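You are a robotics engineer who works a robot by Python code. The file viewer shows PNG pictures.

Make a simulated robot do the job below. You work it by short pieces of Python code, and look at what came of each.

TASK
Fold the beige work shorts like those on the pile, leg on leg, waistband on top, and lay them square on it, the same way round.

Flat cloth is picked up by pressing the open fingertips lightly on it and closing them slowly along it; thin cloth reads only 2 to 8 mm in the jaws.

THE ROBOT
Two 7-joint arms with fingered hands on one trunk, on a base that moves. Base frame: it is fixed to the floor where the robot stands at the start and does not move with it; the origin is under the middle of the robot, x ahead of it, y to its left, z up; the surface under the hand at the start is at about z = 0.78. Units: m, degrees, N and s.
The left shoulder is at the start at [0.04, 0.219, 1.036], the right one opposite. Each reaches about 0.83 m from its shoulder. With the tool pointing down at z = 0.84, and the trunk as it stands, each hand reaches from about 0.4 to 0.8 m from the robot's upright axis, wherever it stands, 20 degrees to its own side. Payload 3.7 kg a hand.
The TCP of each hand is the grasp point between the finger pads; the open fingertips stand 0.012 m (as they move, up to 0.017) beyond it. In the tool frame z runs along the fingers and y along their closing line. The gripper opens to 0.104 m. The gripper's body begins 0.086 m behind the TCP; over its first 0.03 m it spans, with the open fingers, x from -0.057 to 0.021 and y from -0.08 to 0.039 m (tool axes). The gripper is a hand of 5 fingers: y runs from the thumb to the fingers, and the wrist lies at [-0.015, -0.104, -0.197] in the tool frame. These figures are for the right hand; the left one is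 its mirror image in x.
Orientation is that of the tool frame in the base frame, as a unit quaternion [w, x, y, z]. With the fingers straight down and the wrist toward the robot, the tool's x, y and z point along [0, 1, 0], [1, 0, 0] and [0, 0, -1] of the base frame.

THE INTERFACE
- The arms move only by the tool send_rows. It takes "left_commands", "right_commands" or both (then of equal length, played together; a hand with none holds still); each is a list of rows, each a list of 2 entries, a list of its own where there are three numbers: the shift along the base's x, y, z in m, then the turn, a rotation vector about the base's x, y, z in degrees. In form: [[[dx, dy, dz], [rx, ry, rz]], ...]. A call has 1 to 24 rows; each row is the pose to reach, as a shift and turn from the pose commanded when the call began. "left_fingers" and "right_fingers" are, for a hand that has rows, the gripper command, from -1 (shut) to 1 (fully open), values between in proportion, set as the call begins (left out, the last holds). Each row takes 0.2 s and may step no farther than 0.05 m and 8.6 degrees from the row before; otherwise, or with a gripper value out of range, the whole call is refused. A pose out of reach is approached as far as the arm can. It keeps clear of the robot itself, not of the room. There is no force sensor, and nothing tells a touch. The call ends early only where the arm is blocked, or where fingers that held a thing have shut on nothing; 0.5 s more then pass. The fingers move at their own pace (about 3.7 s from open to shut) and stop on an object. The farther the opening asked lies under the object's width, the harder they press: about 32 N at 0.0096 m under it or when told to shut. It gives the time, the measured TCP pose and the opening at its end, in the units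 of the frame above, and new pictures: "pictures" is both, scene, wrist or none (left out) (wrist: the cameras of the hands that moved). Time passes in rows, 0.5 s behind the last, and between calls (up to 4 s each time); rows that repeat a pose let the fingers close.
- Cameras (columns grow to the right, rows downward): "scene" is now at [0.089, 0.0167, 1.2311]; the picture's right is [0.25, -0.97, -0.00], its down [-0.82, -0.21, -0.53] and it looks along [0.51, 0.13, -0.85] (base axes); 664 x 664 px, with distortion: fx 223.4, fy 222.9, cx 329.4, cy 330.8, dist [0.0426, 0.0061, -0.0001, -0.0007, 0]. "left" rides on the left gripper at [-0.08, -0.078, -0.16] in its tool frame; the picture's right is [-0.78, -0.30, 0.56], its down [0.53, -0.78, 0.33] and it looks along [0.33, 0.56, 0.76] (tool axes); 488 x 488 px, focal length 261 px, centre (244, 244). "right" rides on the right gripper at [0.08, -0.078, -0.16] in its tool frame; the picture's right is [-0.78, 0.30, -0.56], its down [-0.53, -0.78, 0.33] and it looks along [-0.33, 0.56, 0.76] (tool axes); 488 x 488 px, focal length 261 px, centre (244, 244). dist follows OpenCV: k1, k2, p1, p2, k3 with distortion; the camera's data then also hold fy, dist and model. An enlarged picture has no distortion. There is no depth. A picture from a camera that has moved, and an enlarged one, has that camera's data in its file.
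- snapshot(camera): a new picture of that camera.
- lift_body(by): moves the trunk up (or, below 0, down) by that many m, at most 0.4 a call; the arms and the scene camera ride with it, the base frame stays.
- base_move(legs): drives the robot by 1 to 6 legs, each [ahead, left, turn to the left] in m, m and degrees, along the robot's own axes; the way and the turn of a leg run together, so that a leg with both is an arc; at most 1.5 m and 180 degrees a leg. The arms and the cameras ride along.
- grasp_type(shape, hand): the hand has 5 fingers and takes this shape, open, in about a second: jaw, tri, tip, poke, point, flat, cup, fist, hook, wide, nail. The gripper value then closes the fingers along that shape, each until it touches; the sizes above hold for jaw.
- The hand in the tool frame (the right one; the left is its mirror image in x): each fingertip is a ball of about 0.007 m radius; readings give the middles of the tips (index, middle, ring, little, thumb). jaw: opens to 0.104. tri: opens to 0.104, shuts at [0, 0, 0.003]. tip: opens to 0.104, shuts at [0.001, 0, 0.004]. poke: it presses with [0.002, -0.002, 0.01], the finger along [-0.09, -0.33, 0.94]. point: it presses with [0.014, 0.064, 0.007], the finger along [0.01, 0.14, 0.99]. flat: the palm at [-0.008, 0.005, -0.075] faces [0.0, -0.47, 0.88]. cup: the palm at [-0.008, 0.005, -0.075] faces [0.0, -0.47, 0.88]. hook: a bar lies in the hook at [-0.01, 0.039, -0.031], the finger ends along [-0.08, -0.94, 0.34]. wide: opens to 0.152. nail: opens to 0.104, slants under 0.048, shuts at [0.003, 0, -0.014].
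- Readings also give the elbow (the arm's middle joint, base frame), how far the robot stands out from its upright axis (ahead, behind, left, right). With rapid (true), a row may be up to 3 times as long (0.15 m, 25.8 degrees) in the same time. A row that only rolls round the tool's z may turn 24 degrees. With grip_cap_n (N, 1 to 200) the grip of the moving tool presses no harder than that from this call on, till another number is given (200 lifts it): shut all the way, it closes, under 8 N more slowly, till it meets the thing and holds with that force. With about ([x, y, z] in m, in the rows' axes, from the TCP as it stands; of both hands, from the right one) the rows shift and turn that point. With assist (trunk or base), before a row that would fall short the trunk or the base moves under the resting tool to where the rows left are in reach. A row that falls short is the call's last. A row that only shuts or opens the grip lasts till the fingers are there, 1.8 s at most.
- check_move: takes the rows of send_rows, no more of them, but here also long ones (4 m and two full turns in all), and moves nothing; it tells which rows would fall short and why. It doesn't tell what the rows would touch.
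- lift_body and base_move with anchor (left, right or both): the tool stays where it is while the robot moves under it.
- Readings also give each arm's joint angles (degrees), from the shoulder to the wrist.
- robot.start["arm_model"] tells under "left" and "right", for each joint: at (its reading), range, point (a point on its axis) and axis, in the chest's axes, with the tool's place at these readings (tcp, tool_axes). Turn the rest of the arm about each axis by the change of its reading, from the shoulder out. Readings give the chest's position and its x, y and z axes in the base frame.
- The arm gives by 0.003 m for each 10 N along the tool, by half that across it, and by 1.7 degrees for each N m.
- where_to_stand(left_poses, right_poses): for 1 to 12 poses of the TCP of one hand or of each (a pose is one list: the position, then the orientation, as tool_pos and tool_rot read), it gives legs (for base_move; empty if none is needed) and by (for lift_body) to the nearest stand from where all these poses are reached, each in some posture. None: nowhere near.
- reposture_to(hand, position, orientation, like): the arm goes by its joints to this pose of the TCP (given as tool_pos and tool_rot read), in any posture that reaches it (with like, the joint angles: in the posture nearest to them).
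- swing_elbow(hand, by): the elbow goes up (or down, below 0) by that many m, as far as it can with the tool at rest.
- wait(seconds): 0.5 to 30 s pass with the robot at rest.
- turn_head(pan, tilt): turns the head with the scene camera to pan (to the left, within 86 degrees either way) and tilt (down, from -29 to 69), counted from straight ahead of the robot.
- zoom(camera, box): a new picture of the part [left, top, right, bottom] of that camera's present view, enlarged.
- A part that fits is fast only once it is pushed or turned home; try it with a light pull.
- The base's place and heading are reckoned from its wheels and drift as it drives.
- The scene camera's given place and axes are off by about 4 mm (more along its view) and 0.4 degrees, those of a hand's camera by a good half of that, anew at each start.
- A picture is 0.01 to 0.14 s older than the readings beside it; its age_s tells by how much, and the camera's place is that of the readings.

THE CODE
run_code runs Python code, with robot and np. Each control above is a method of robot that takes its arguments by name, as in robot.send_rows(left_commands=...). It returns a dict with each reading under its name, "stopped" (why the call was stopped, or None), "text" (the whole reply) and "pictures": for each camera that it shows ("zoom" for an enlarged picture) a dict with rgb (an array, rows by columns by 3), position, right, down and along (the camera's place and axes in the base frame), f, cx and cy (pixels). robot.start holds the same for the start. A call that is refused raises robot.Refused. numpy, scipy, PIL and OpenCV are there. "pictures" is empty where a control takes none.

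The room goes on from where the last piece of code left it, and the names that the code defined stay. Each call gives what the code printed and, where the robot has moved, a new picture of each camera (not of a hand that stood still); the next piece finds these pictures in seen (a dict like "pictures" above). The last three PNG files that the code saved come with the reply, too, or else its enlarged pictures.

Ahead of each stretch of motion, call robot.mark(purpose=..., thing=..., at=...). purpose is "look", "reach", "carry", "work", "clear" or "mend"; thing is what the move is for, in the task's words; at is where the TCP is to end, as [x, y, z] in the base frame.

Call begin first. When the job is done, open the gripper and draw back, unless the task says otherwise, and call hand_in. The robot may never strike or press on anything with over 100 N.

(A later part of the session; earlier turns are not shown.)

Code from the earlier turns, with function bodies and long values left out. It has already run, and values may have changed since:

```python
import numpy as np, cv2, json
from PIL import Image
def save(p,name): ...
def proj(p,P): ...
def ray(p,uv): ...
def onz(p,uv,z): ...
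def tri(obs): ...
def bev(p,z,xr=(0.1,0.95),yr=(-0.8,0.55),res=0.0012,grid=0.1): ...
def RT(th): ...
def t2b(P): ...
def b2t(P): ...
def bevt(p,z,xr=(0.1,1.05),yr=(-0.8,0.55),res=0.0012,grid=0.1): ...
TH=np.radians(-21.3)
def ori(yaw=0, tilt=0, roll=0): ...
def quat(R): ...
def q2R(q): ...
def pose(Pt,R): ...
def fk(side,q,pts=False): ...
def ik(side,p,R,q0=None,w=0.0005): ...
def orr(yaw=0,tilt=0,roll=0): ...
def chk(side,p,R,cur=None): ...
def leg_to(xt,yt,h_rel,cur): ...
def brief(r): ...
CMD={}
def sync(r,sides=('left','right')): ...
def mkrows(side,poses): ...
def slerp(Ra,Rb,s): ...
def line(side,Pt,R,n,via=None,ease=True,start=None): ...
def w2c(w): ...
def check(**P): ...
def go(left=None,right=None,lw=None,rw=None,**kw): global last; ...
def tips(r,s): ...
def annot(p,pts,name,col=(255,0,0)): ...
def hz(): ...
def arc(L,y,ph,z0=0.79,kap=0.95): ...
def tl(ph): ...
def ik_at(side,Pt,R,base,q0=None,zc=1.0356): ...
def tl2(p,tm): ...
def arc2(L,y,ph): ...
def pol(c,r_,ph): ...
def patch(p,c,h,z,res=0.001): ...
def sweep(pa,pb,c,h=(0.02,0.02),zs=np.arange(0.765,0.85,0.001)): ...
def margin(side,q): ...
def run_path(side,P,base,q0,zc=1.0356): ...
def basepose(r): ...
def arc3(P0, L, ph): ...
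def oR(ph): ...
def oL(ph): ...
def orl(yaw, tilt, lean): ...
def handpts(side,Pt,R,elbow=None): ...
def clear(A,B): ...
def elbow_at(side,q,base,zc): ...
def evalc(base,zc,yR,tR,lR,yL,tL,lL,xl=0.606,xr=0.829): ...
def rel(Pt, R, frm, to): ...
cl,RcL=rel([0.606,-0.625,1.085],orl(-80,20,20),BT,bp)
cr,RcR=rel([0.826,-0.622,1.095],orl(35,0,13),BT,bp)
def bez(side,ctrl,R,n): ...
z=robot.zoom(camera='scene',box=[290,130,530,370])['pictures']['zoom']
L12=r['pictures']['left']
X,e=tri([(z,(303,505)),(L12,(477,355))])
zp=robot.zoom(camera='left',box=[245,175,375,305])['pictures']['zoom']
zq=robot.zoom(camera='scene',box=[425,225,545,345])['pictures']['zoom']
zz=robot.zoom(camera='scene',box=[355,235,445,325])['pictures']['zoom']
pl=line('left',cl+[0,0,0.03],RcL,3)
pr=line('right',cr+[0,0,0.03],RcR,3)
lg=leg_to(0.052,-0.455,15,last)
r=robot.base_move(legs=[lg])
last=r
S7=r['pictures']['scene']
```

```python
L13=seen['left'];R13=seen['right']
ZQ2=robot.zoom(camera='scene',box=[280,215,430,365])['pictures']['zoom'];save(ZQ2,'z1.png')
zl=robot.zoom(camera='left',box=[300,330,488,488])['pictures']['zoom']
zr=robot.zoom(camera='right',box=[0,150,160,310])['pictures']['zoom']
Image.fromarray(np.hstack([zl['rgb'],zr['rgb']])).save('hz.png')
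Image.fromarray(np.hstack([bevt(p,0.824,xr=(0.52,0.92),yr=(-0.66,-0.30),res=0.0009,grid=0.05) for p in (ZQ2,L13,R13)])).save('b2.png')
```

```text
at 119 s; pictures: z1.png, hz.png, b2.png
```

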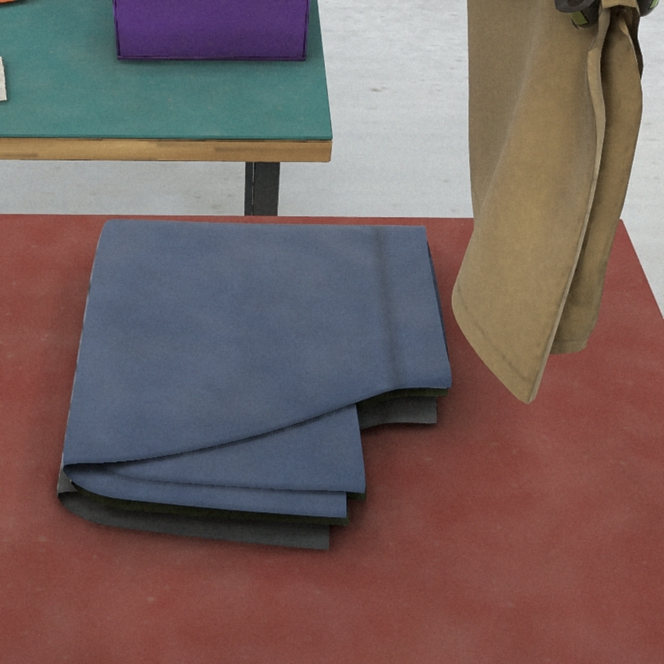

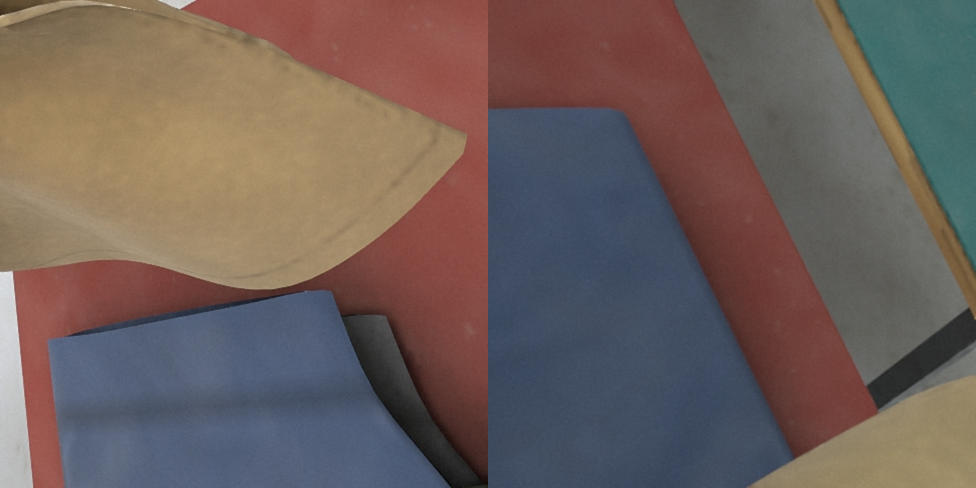

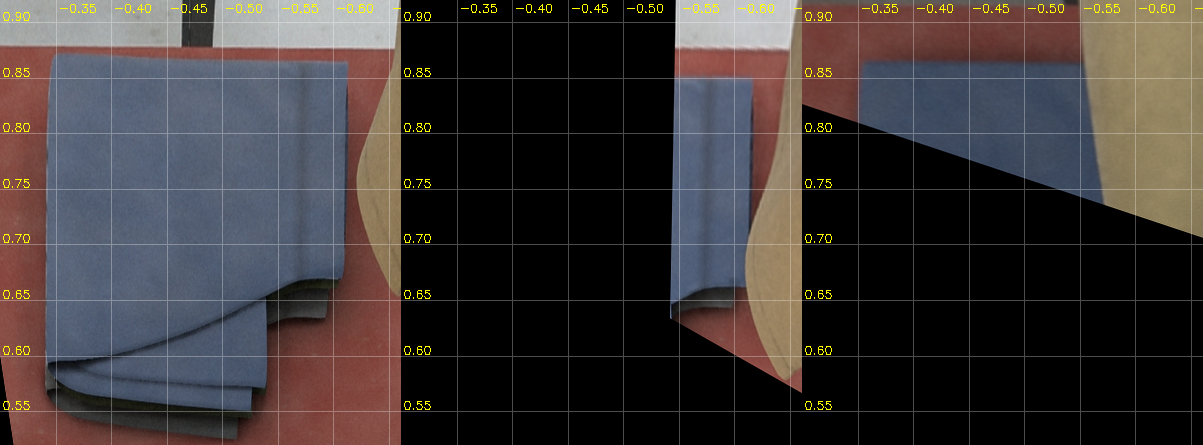

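```python
for zz_ in (0.86,0.88,0.90): print(b2t(onz(R13,(88,435),zz_)).round(3))
RL=orl(-79,20,20);RR=orl(35,0,13)
XL,XR=0.610,0.829
def laypath(W,dzr):
    pl=[(t2b([XL,y-0.007,z_]),RL) for y,z_ in W]
    pr=[(t2b([XR,y,z_+d]),RR) for (y,z_),d in zip(W,dzr)]
    return pl,pr
W=[(-0.625,1.108),(-0.628,1.096),(-0.624,1.083),(-0.612,1.071),(-0.598,1.06),(-0.583,1.049),(-0.568,1.037),(-0.556,1.027),(-0.55,1.022)]
pl,pr=laypath(W,[0.01]*len(W))
W2=[(-0.5,0.975),(-0.47,0.945),(-0.44,0.915),(-0.41,0.88),(-0.378,0.85),(-0.355,0.85)]
a,b=laypath(W2,[0.008,0.006,0.004,0.002,0,0])
print(check(left=pl+a,right=pr+b))
r=go(left=pl,right=pr,pictures='both')
z=robot.zoom(camera='scene',box=[280,195,450,365])['pictures']['zoom'];save(z,'z1.png')
```

```text
[ 0.769 -0.701  0.86 ]
[ 0.764 -0.696  0.88 ]
[ 0.759 -0.691  0.9  ]
every row is in reach
left fingertips at the last pose, as now bent (base frame): [[0.434, -0.561, 0.846], [0.447, -0.564, 0.849], [0.462, -0.565, 0.859], [0.472, -0.563, 0.875], [0.444, -0.545, 0.841]]
right fingertips at the last pose, as now bent (base frame): [[0.644, -0.627, 0.845], [0.647, -0.643, 0.846], [0.648, -0.66, 0.852], [0.651, -0.673, 0.867], [0.626, -0.635, 0.843]]
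t 122.1 stopped None
  left [ 0.6089 -0.5576  1.0216] err mm [-1.1 -0.6 -0.4] deg [ 0.1  0.2 -0.4] w 0.0 q [96.2, 0.0, -88.5, 66.5, 120.4, -34.6, -50.9]
     tips [[-0.0068, 0.0019, 0.0037], [0.0102, 0.0017, 0.005], [0.0283, 0.0016, 0.0012], [0.0433, 0.0028, -0.012], [0.0011, -0.0184, 0.0034]]
  right [ 0.828  -0.5514  1.0316] err mm [-1.  -1.4 -0.4] deg [ 0.  -0.1 -0. ] w 0.0 q [90.3, 32.6, -63.3, 49.6, 71.3, -61.9, -9.2]
     tips [[0.0066, 0.0024, 0.0041], [-0.0111, 0.0005, 0.005], [-0.0281, -0.0012, 0.001], [-0.0425, 0.0022, -0.0121], [0.0019, -0.0171, 0.0027]]
at 122 s; pictures: scene, right, left, z1.png
```

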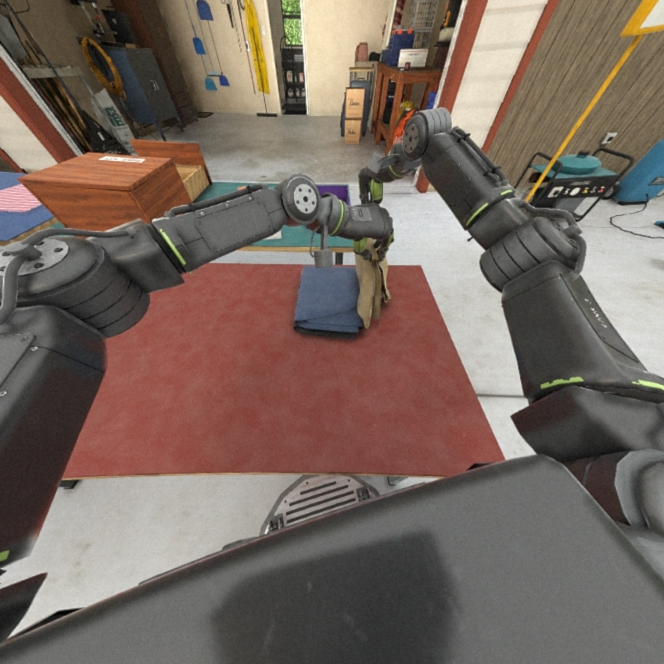

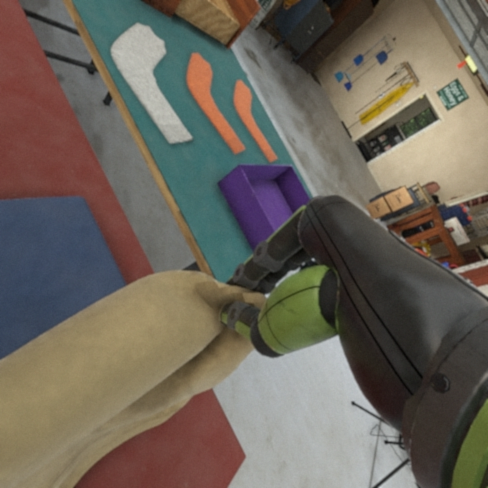

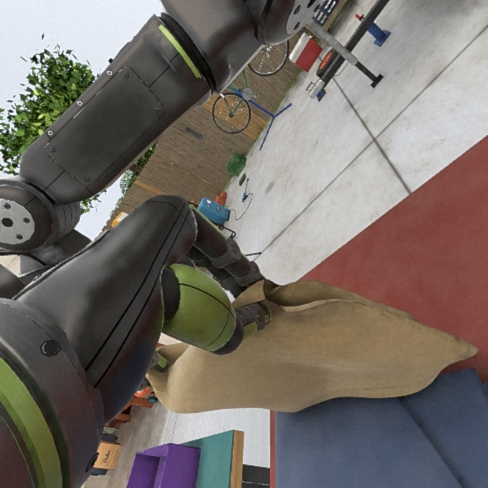

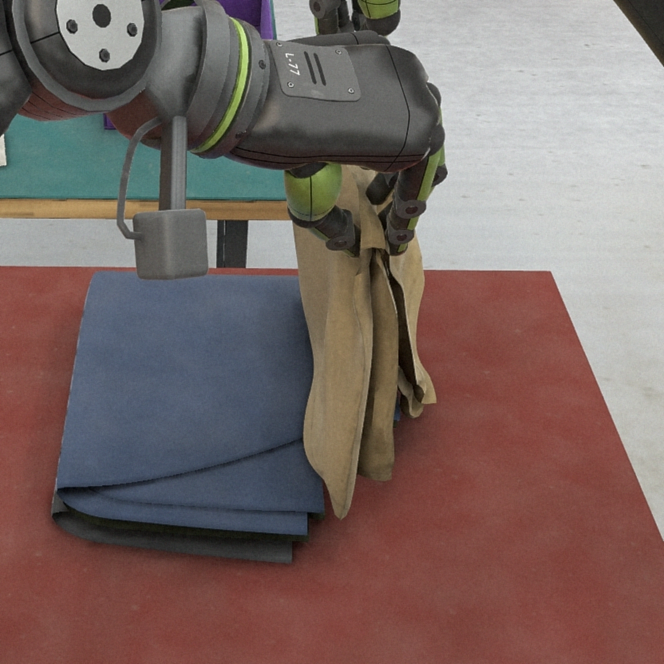

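```python
zz=robot.zoom(camera='scene',box=[335,255,415,335])['pictures']['zoom'];save(zz,'z1.png')
X,e=tri([(z,(343,519)),(seen['left'],(478,350))]);print('leg corner',b2t(X).round(3),e)
for zz_ in (0.79,0.81,0.83): print(zz_,b2t(onz(z,(436,403),zz_)).round(3),b2t(onz(z,(415,417),zz_)).round(3),b2t(onz(z,(388,479),zz_)).round(3))
```

```text
leg corner [ 0.554 -0.548  0.836] [0.0013, 0.0013]
0.79 [ 0.727 -0.653  0.79 ] [ 0.709 -0.632  0.79 ] [ 0.637 -0.6    0.79 ]
0.81 [ 0.705 -0.645  0.81 ] [ 0.688 -0.625  0.81 ] [ 0.618 -0.594  0.81 ]
0.83 [ 0.683 -0.637  0.83 ] [ 0.666 -0.618  0.83 ] [ 0.599 -0.588  0.83 ]
at 122 s; pictures: z1.png
```

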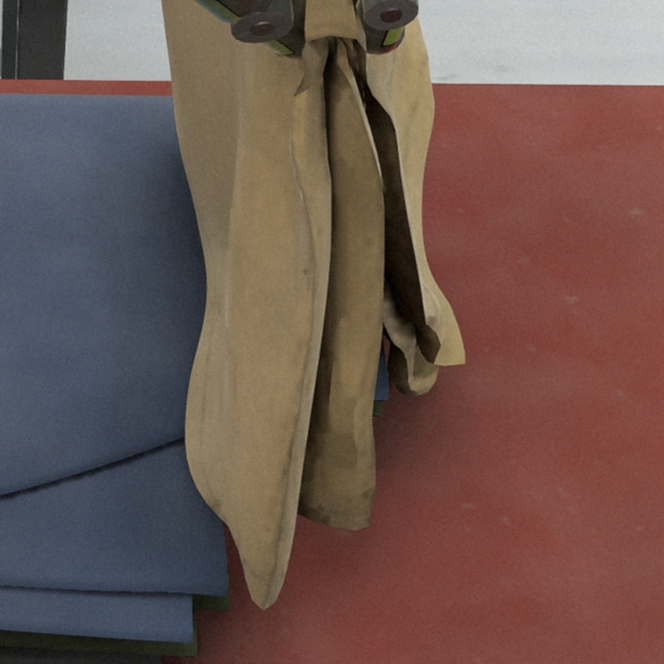

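```python
W=[(-0.543,1.015),(-0.53,1.003),(-0.516,0.99),(-0.502,0.977),(-0.488,0.964),(-0.475,0.951),(-0.465,0.941),(-0.46,0.936)]
pl,pr=laypath(W,np.linspace(0.009,0.005,len(W)))
r=go(left=pl,right=pr,pictures='both')
z=robot.zoom(camera='scene',box=[280,225,420,365])['pictures']['zoom'];save(z,'z1.png')
```

```text
t 124.3 stopped None
  left [ 0.6091 -0.4678  0.9358] err mm [-0.9 -0.8 -0.2] deg [-0.1  0.2  0.1] w 0.0 q [84.8, 13.1, -87.3, 74.5, 119.6, -33.9, -62.1]
     tips [[-0.0068, 0.0019, 0.0037], [0.0102, 0.0017, 0.005], [0.0283, 0.0016, 0.0012], [0.0433, 0.0028, -0.012], [0.0011, -0.0184, 0.0034]]
  right [ 0.8277 -0.4613  0.9406] err mm [-1.3 -1.3 -0.4] deg [-0.1 -0.   0.1] w 0.0 q [83.6, 23.9, -69.2, 48.1, 64.8, -51.7, 0.9]
     tips [[0.0066, 0.0024, 0.0041], [-0.0111, 0.0005, 0.005], [-0.0281, -0.0012, 0.001], [-0.0425, 0.0022, -0.0121], [0.0019, -0.0171, 0.0027]]
at 124 s; pictures: scene, right, left, z1.png
```

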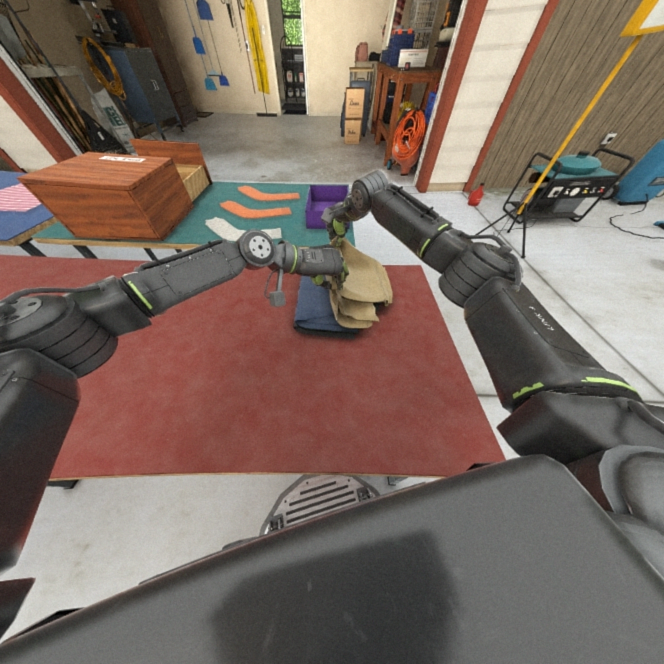

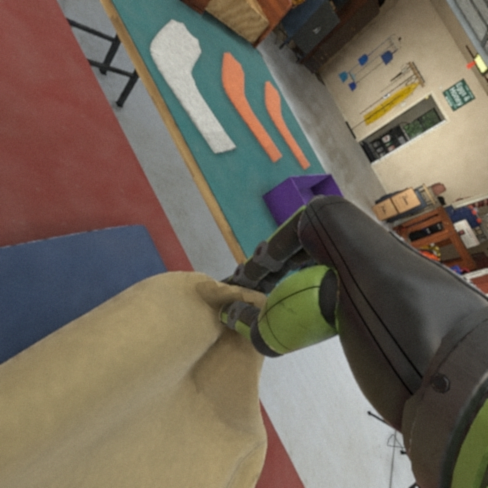

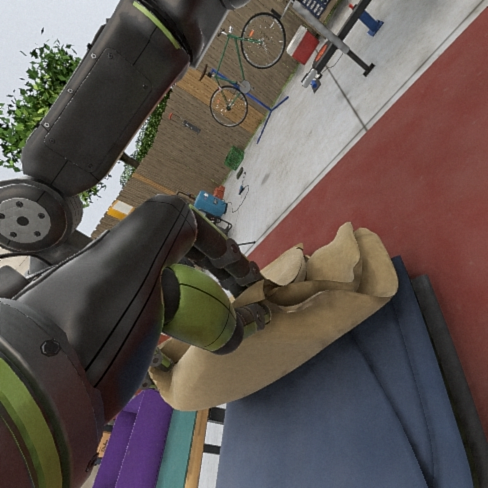

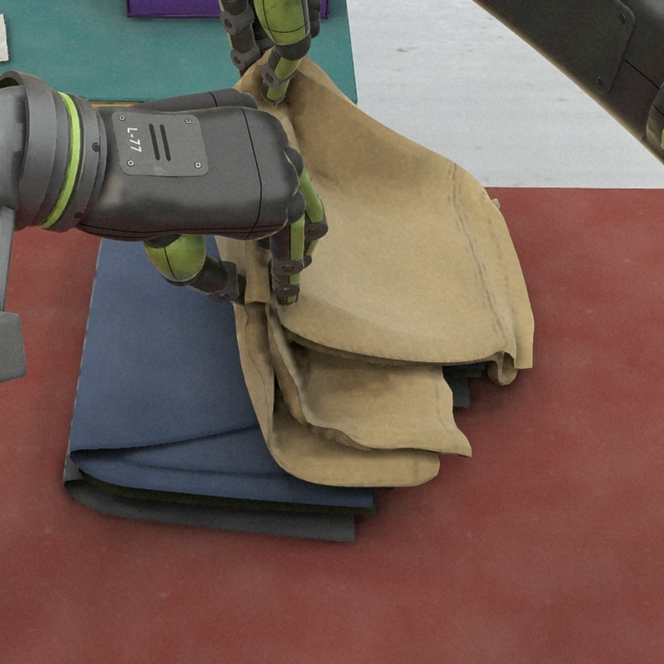

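```python
W=[(-0.454,0.93),(-0.443,0.919),(-0.431,0.906),(-0.419,0.893),(-0.408,0.881),(-0.399,0.871),(-0.393,0.865),(-0.39,0.862)]
pl,pr=laypath(W,np.linspace(0.004,0.0,len(W)))
r=go(left=pl,right=pr,pictures='both')
z=robot.zoom(camera='scene',box=[270,225,410,365])['pictures']['zoom'];save(z,'z1.png')
Image.fromarray(np.hstack([bevt(p,0.832,xr=(0.5,0.92),yr=(-0.68,-0.28),res=0.0009,grid=0.05) for p in (z,r['pictures']['left'],r['pictures']['right'])])).save('b2.png')
```

```text
t 127.0 stopped None
  left [ 0.6094 -0.3981  0.8615] err mm [-0.6 -1.1 -0.5] deg [-0.2  0.3  0. ] w 0.0 q [73.9, 20.1, -82.9, 72.6, 122.7, -37.6, -77.9]
     tips [[-0.0068, 0.0019, 0.0037], [0.0102, 0.0017, 0.005], [0.0283, 0.0016, 0.0012], [0.0433, 0.0028, -0.012], [0.0011, -0.0184, 0.0034]]
  right [ 0.8281 -0.3901  0.8616] err mm [-0.9 -0.1 -0.4] deg [-0.1 -0.   0.1] w 0.0 q [78.7, 10.3, -70.3, 32.5, 60.9, -42.1, 0.8]
     tips [[0.0066, 0.0024, 0.0041], [-0.0111, 0.0005, 0.005], [-0.0281, -0.0012, 0.001], [-0.0425, 0.0022, -0.0121], [0.0019, -0.0171, 0.0027]]
at 127 s; pictures: scene, right, left, z1.png, b2.png
```

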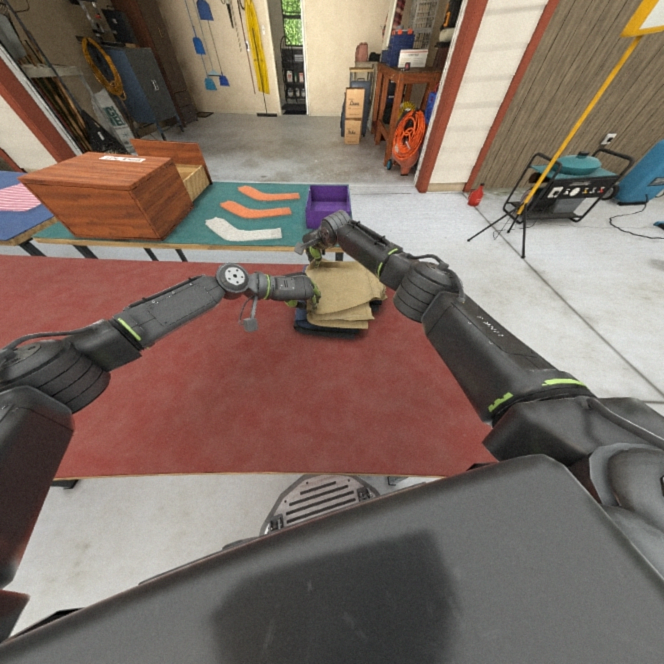

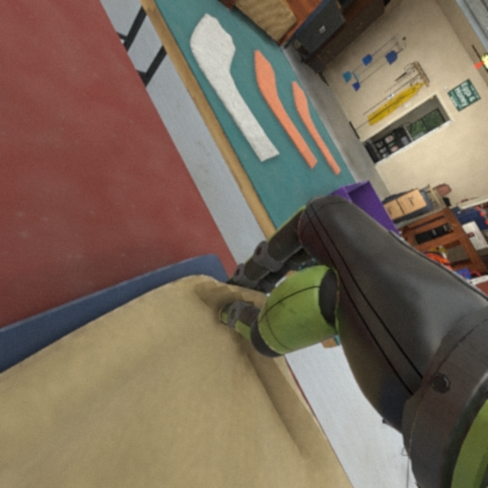

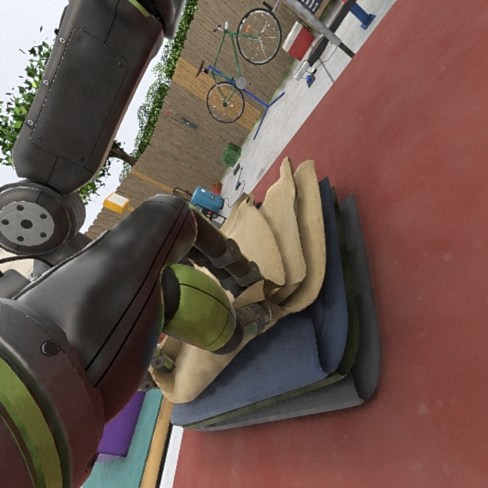

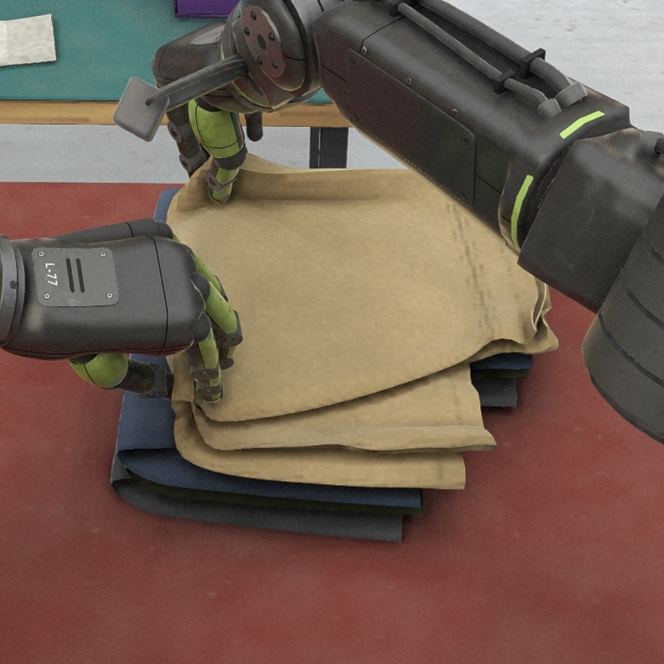

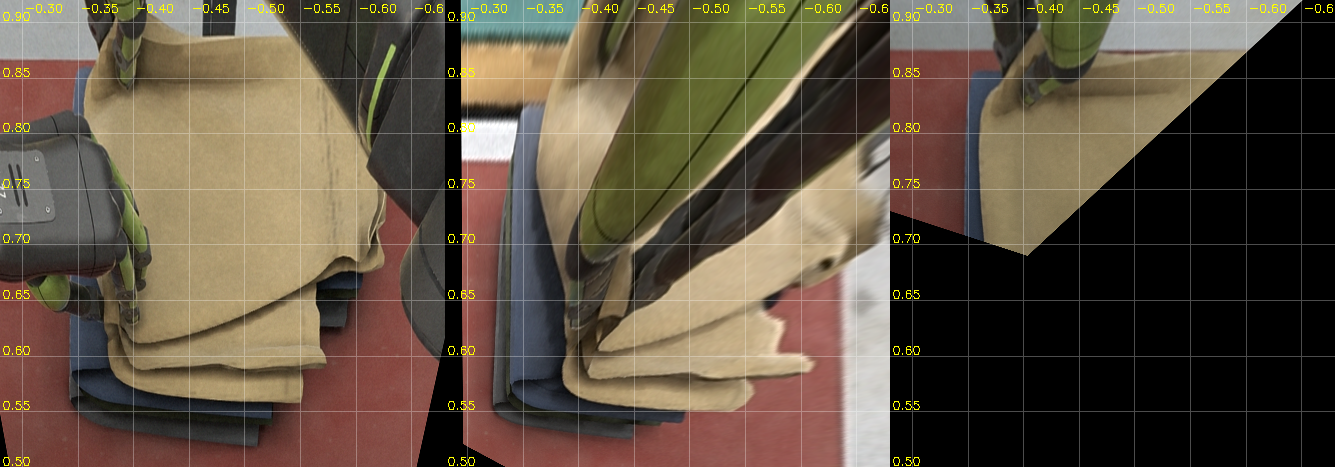

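```python
pl=line('left',[0.609,-0.374,0.85],RL,6,via=[0.61,-0.376,0.863])
pr=line('right',[0.828,-0.371,0.849],RR,6,via=[0.829,-0.373,0.863])
r=go(left=pl,right=pr,pictures='both')
z=robot.zoom(camera='scene',box=[270,225,410,365])['pictures']['zoom'];save(z,'z1.png')
Image.fromarray(np.hstack([bevt(p,0.832,xr=(0.5,0.92),yr=(-0.68,-0.28),res=0.0008,grid=0.05) for p in (z,r['pictures']['right'])])).save('b2.png')
```

```text
t 132.9 stopped None
  left [ 0.6083 -0.3748  0.8511] err mm [-0.7 -0.8  1.1] deg [-0.2  0.2  0.1] w 0.0 q [72.6, 22.4, -82.4, 71.8, 125.5, -39.1, -82.4]
     tips [[-0.0089, 0.0015, 0.0036], [0.0089, 0.002, 0.0044], [0.0283, 0.0016, 0.0012], [0.0433, 0.0028, -0.012], [-0.0001, -0.0178, 0.0029]]
  right [ 0.8277 -0.3714  0.8501] err mm [-0.3 -0.4  1.1] deg [-0.1 -0.   0.1] w 0.0 q [78.8, 4.8, -69.4, 24.4, 61.6, -39.7, -2.3]
     tips [[0.0066, 0.0024, 0.0041], [-0.0111, 0.0005, 0.005], [-0.0281, -0.0012, 0.001], [-0.0425, 0.0022, -0.0121], [0.0019, -0.0171, 0.0027]]
at 133 s; pictures: scene, right, left, z1.png, b2.png
```

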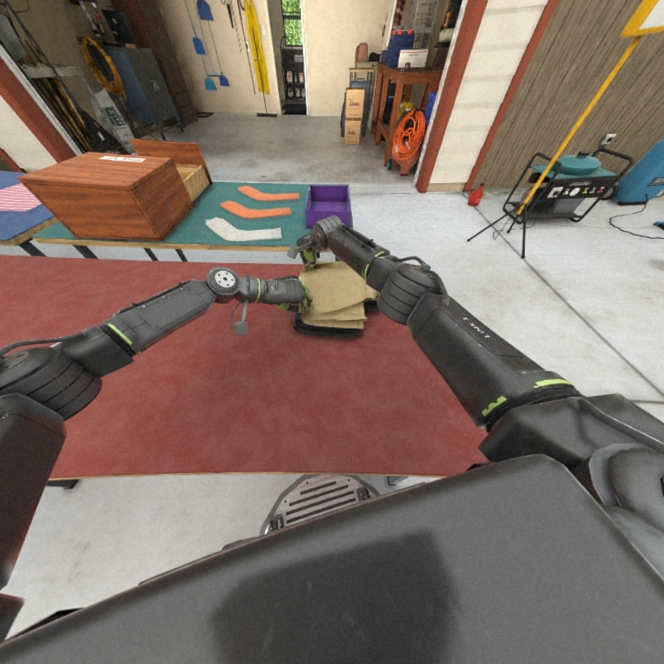

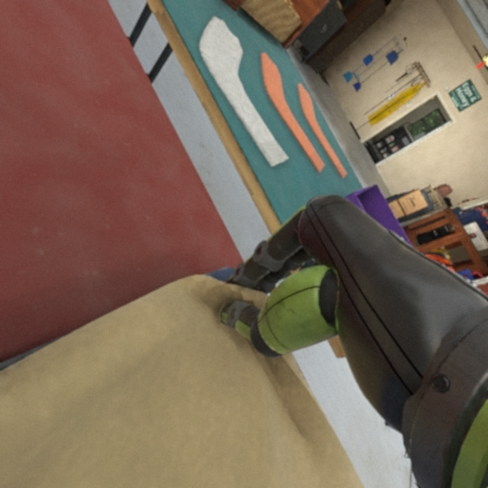

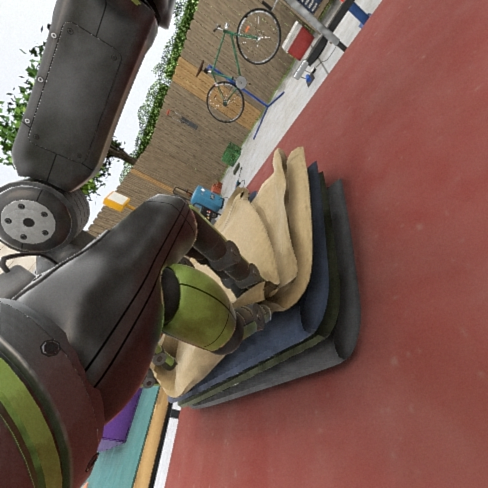

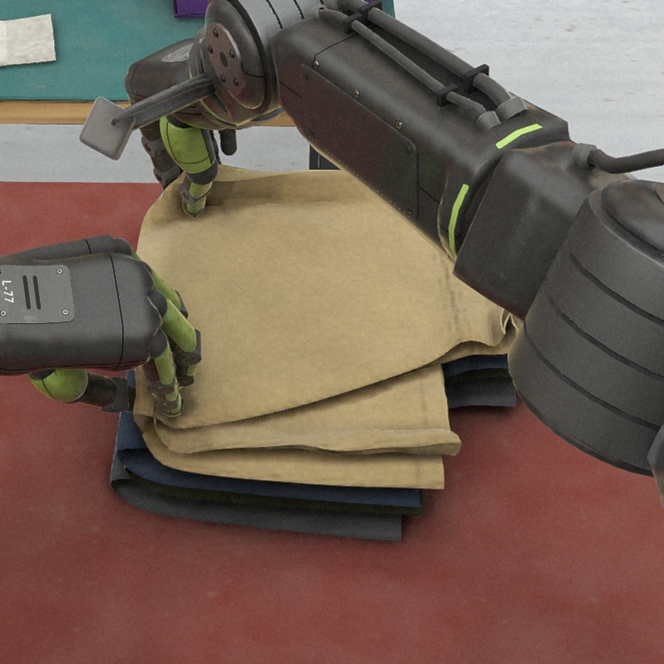

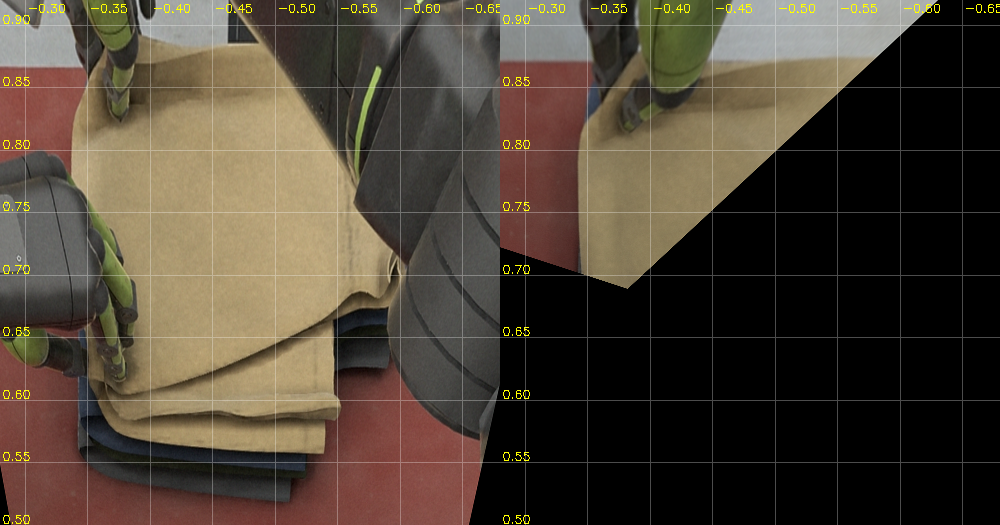

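```python
robot.mark(purpose="clear",thing="folded beige work shorts on the pile",at=[float(a) for a in t2b([0.78,-0.39,0.95])])
pl=line('left',[0.608,-0.365,0.852],RL,4,ease=False);pl+=line('left',[0.606,-0.355,0.868],RL,4,start=pl[-1],ease=False)
pl+=line('left',[0.56,-0.30,0.95],orl(-75,15,15),6,start=pl[-1],via=[0.603,-0.345,0.93])
pr=line('right',[0.832,-0.368,0.852],RR,4,ease=False);pr+=line('right',[0.834,-0.367,0.868],RR,4,start=pr[-1],ease=False)
pr+=line('right',[0.80,-0.40,0.955],orl(33,0,10),6,start=pr[-1],via=[0.832,-0.368,0.93])
print(check(left=pl,right=pr))
r=go(left=pl,right=pr,lw=0.06,rw=0.06,pictures='both')
z=robot.zoom(camera='scene',box=[270,225,410,365])['pictures']['zoom'];save(z,'z1.png')
```

```text
every row is in reach
left fingertips at the last pose, as now bent (base frame): [[0.406, -0.486, 0.945], [0.422, -0.488, 0.948], [0.439, -0.488, 0.956], [0.45, -0.485, 0.972], [0.416, -0.469, 0.942]]
right fingertips at the last pose, as now bent (base frame): [[0.6, -0.658, 0.95], [0.603, -0.675, 0.951], [0.603, -0.692, 0.956], [0.607, -0.705, 0.971], [0.583, -0.666, 0.949]]
t 137.3 stopped None
  left [ 0.5591 -0.3011  0.9497] err mm [-0.9 -1.1 -0.3] deg [ 0.   0.2 -0.1] w 0.0608 q [87.5, 37.8, -85.9, 89.1, 122.7, -44.3, -59.9]
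     tips [[-0.0061, 0.0373, 0.0032], [0.0111, 0.0372, 0.004], [0.0282, 0.0367, 0.0006], [0.042, 0.0399, -0.0119], [0.0004, -0.0379, 0.0033]]
  right [ 0.7995 -0.4015  0.9545] err mm [-0.5 -1.5 -0.5] deg [-0.1 -0.2 -0.1] w 0.0599 q [86.2, 18.3, -71.4, 49.6, 61.3, -56.9, 12.1]
     tips [[0.0054, 0.0369, 0.0039], [-0.0111, 0.0374, 0.0034], [-0.028, 0.0371, 0.0006], [-0.0436, 0.0403, -0.0124], [0.0001, -0.0378, 0.0033]]
at 137 s; pictures: scene, right, left, z1.png
```

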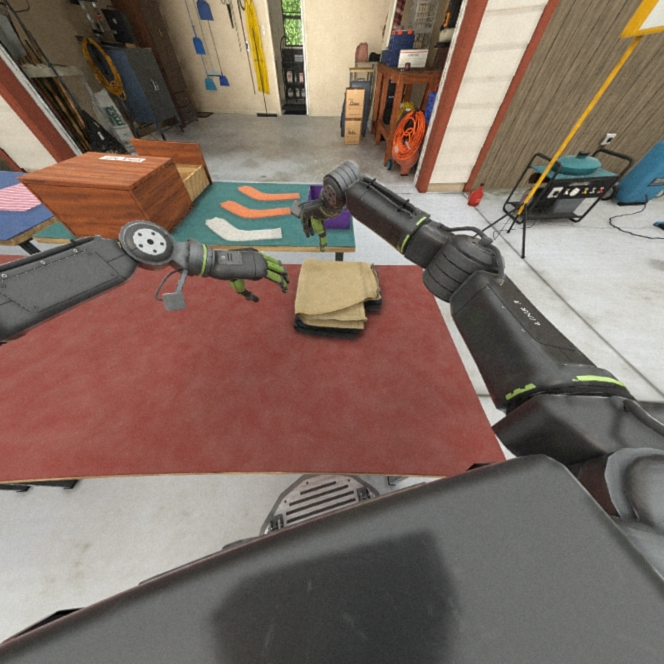

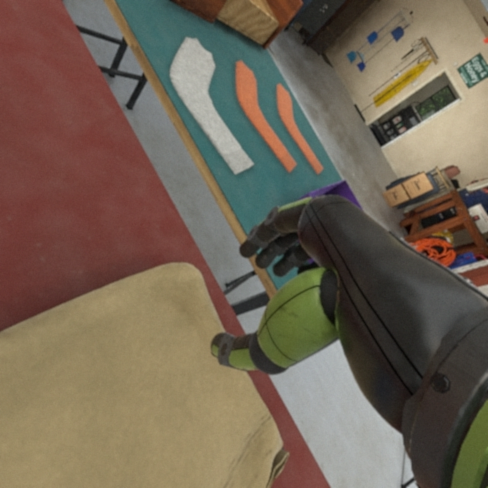

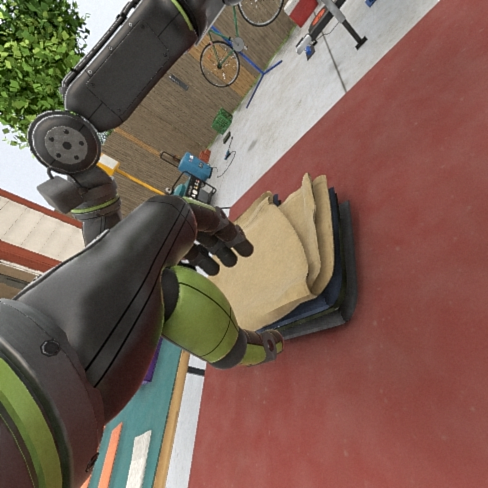

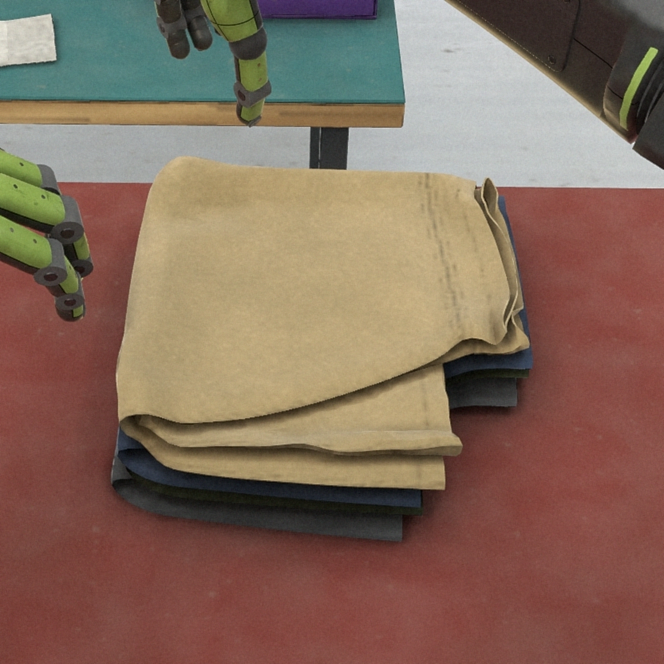

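```python
L14=r['pictures']['left'];R14=r['pictures']['right'];Z14=z
a=robot.zoom(camera='scene',box=[345,255,395,315])['pictures']['zoom'];save(a,'z1.png')
b=robot.zoom(camera='left',box=[225,160,375,345])['pictures']['zoom']
c=robot.zoom(camera='right',box=[200,388,310,488])['pictures']['zoom']
Image.fromarray(np.hstack([b['rgb'],c['rgb']])).save('hz.png')
def ov(p,zz_):
    xr=(0.5,0.92);yr=(-0.68,-0.28);res=0.0008
    im=bevt(p,zz_,xr=xr,yr=yr,res=res,grid=0.05)
    O=b2t(np.array([onz(ZQ2,uv,0.824) for uv in [(64,467),(105,221),(425,227),(451,385),(400,387),(357,404),(365,491),(150,480)]]))
    pts=np.stack([(yr[1]-O[:,1])/res,(xr[1]-O[:,0])/res],-1).round().astype(np.int32)
    cv2.polylines(im,[pts],True,(0,80,255),1);return im
Image.fromarray(np.hstack([ov(Z14,0.84),ov(R14,0.84)])).save('b2.png')
for c_ in [(0.76,-0.42),(0.78,-0.48),(0.74,-0.45)]: print(sweep(Z14,R14,c_,h=(0.03,0.03),zs=np.arange(0.81,0.88,0.001)))
print(tri([(Z14,(178,157)),(R14,(188,263))])[0]@RT(TH))
```

```text
(0.848, 0.34)
(0.849, 0.5)
(0.847, 0.45)
[ 0.83333036 -0.36256821  0.87500539]
at 137 s; pictures: z1.png, hz.png, b2.png
```

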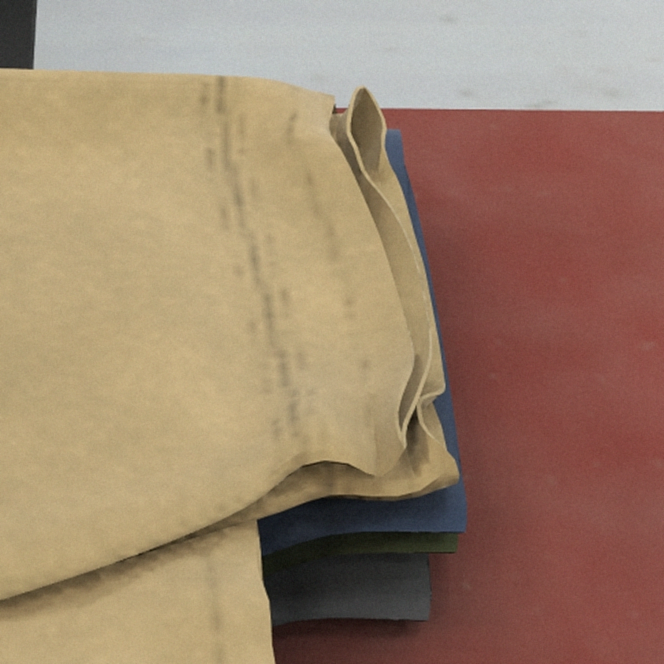

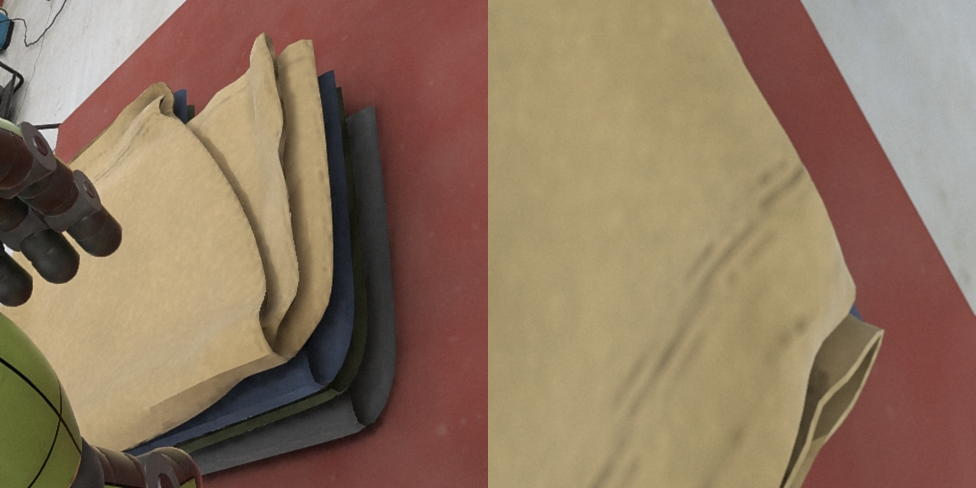

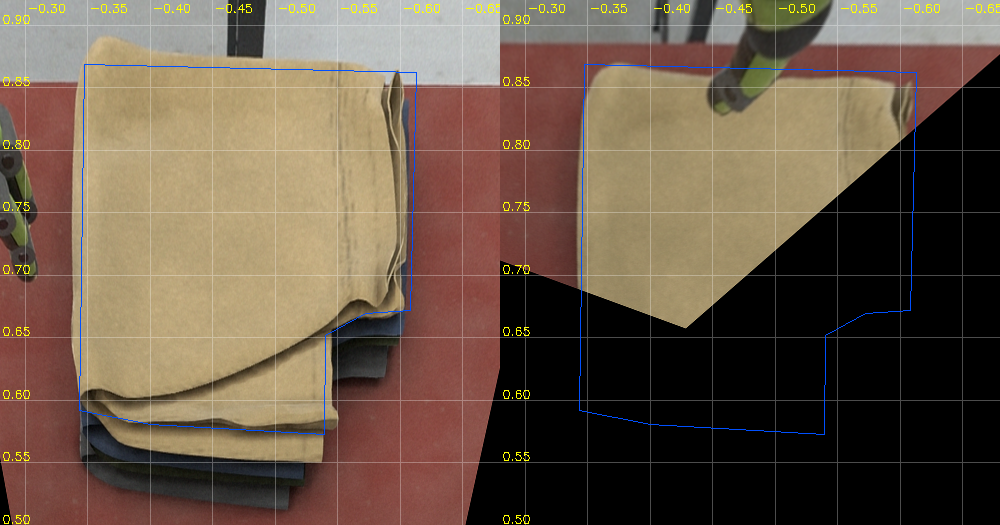

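```python
robot.mark(purpose="clear",thing="folded beige work shorts on the pile",at=[float(a) for a in t2b([0.60,-0.62,1.03])])
pl=line('left',[0.47,-0.19,1.02],orl(-55,5,5),10)
pr=line('right',[0.60,-0.62,1.03],orl(25,0,0),10,via=[0.72,-0.48,1.02])
print(check(left=pl,right=pr))
r=go(left=pl,right=pr,lw=0.104,rw=0.104,pictures='both')
z=robot.zoom(camera='scene',box=[270,225,410,365])['pictures']['zoom'];save(z,'z1.png')
Image.fromarray(ov(z,0.84)).save('b2.png')
```

```text
every row is in reach
left fingertips at the last pose, as now bent (base frame): [[0.371, -0.386, 1.02], [0.387, -0.382, 1.021], [0.403, -0.377, 1.027], [0.416, -0.376, 1.04], [0.36, -0.312, 1.012]]
right fingertips at the last pose, as now bent (base frame): [[0.369, -0.788, 1.026], [0.37, -0.805, 1.026], [0.371, -0.822, 1.029], [0.375, -0.837, 1.042], [0.295, -0.799, 1.027]]
t 139.9 stopped None
  left [ 0.4696 -0.1919  1.0195] err mm [-0.4 -1.9 -0.5] deg [-0.1  0.2  0.2] w 0.0963 q [107.2, 57.4, -93.6, 105.4, 116.4, -55.1, -26.1]
     tips [[-0.006, 0.058, 0.003], [0.0111, 0.0585, 0.0038], [0.0282, 0.0603, -0.0001], [0.0424, 0.0556, -0.0187], [-0.0001, -0.0585, 0.0011]]
  right [ 0.5989 -0.6216  1.0292] err mm [-1.1 -1.6 -0.8] deg [-0.1 -0.1  0. ] w 0.1016 q [86.8, 66.6, -61.6, 109.4, 77.9, -82.8, 30.4]
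     tips [[0.0057, 0.0586, 0.0021], [-0.0107, 0.0592, 0.0039], [-0.0275, 0.0589, 0.0009], [-0.0433, 0.0565, -0.0191], [0.0001, -0.0585, 0.0019]]
at 140 s; pictures: scene, right, left, z1.png, b2.png
```

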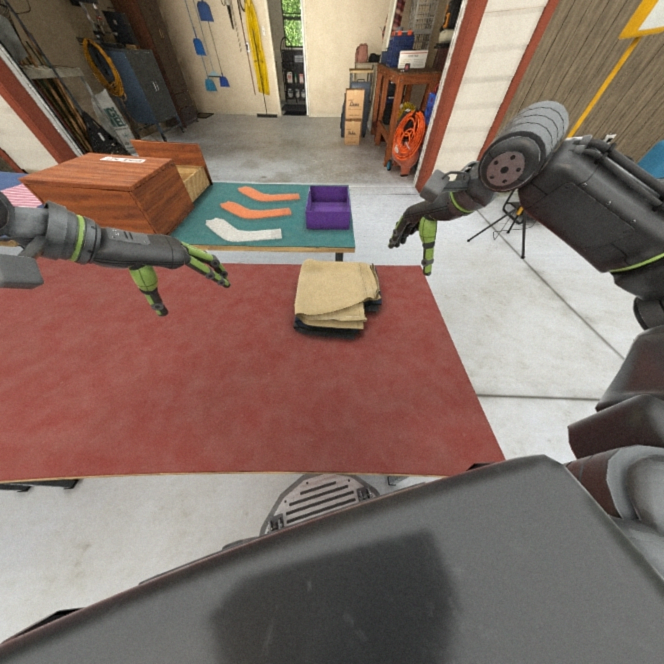

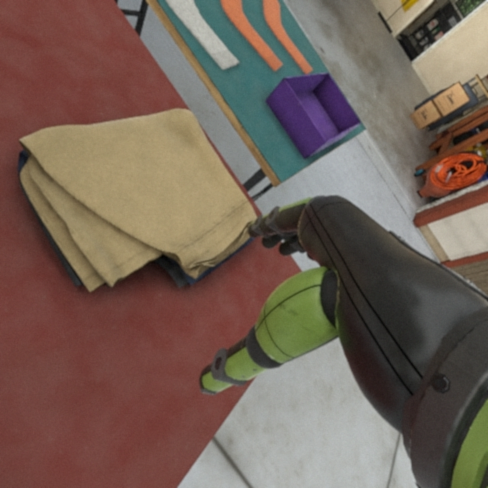

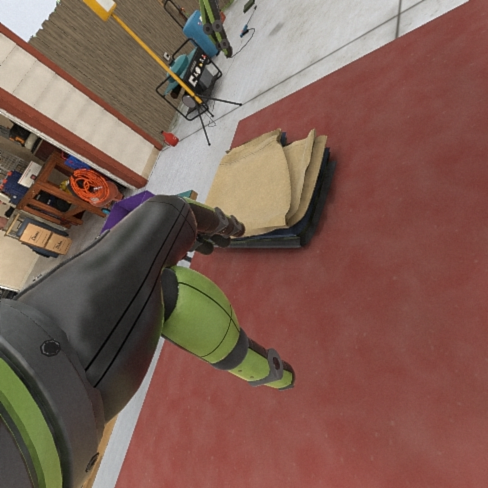

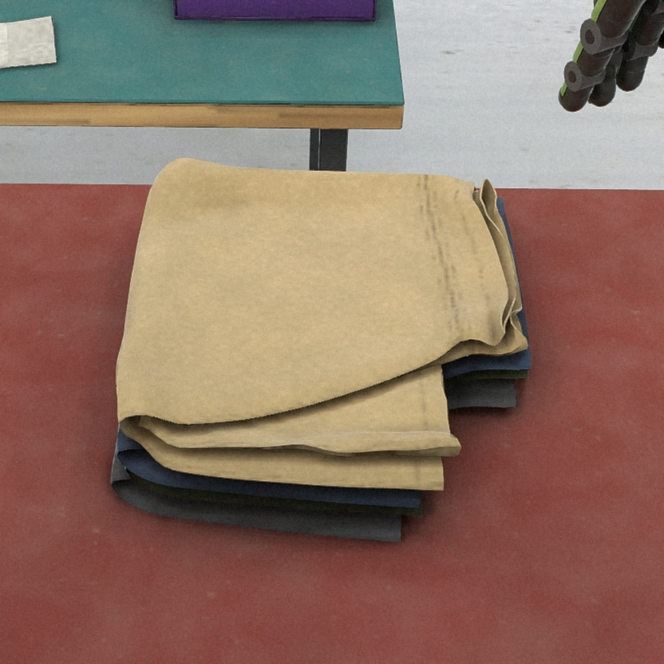

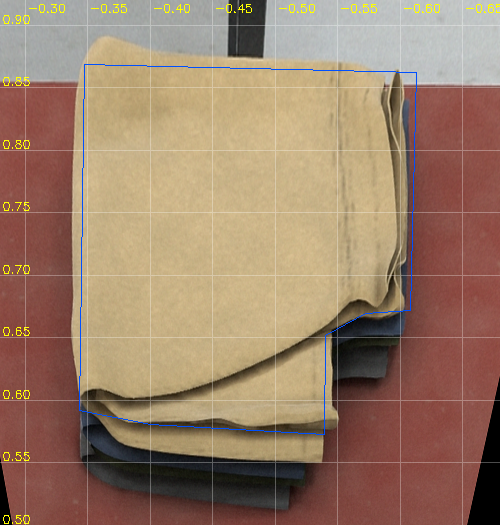

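```python
a=robot.zoom(camera='right',box=[10,70,270,330])['pictures']['zoom']
b=robot.zoom(camera='left',box=[190,115,340,265])['pictures']['zoom']
Image.fromarray(np.hstack([b['rgb'],a['rgb']])).save('hz.png')
Image.fromarray(ov(a,0.84)).save('b2.png')
```

```text
at 142 s; pictures: hz.png, b2.png
```

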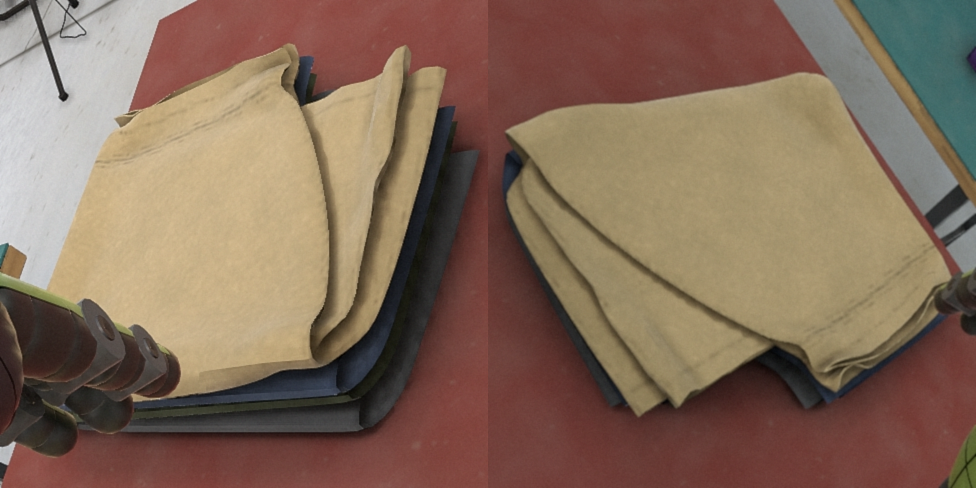

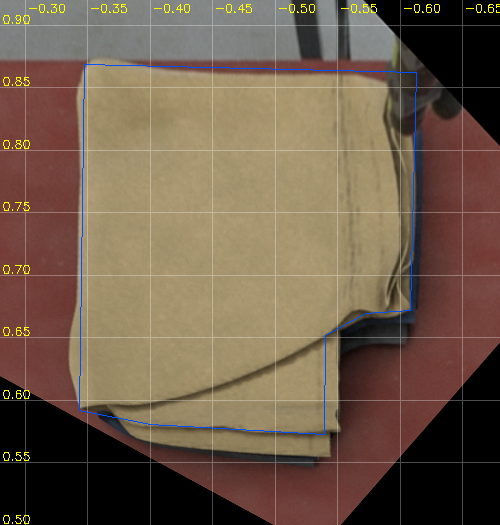

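Request:
hand_in()

```text
Handed in.
```

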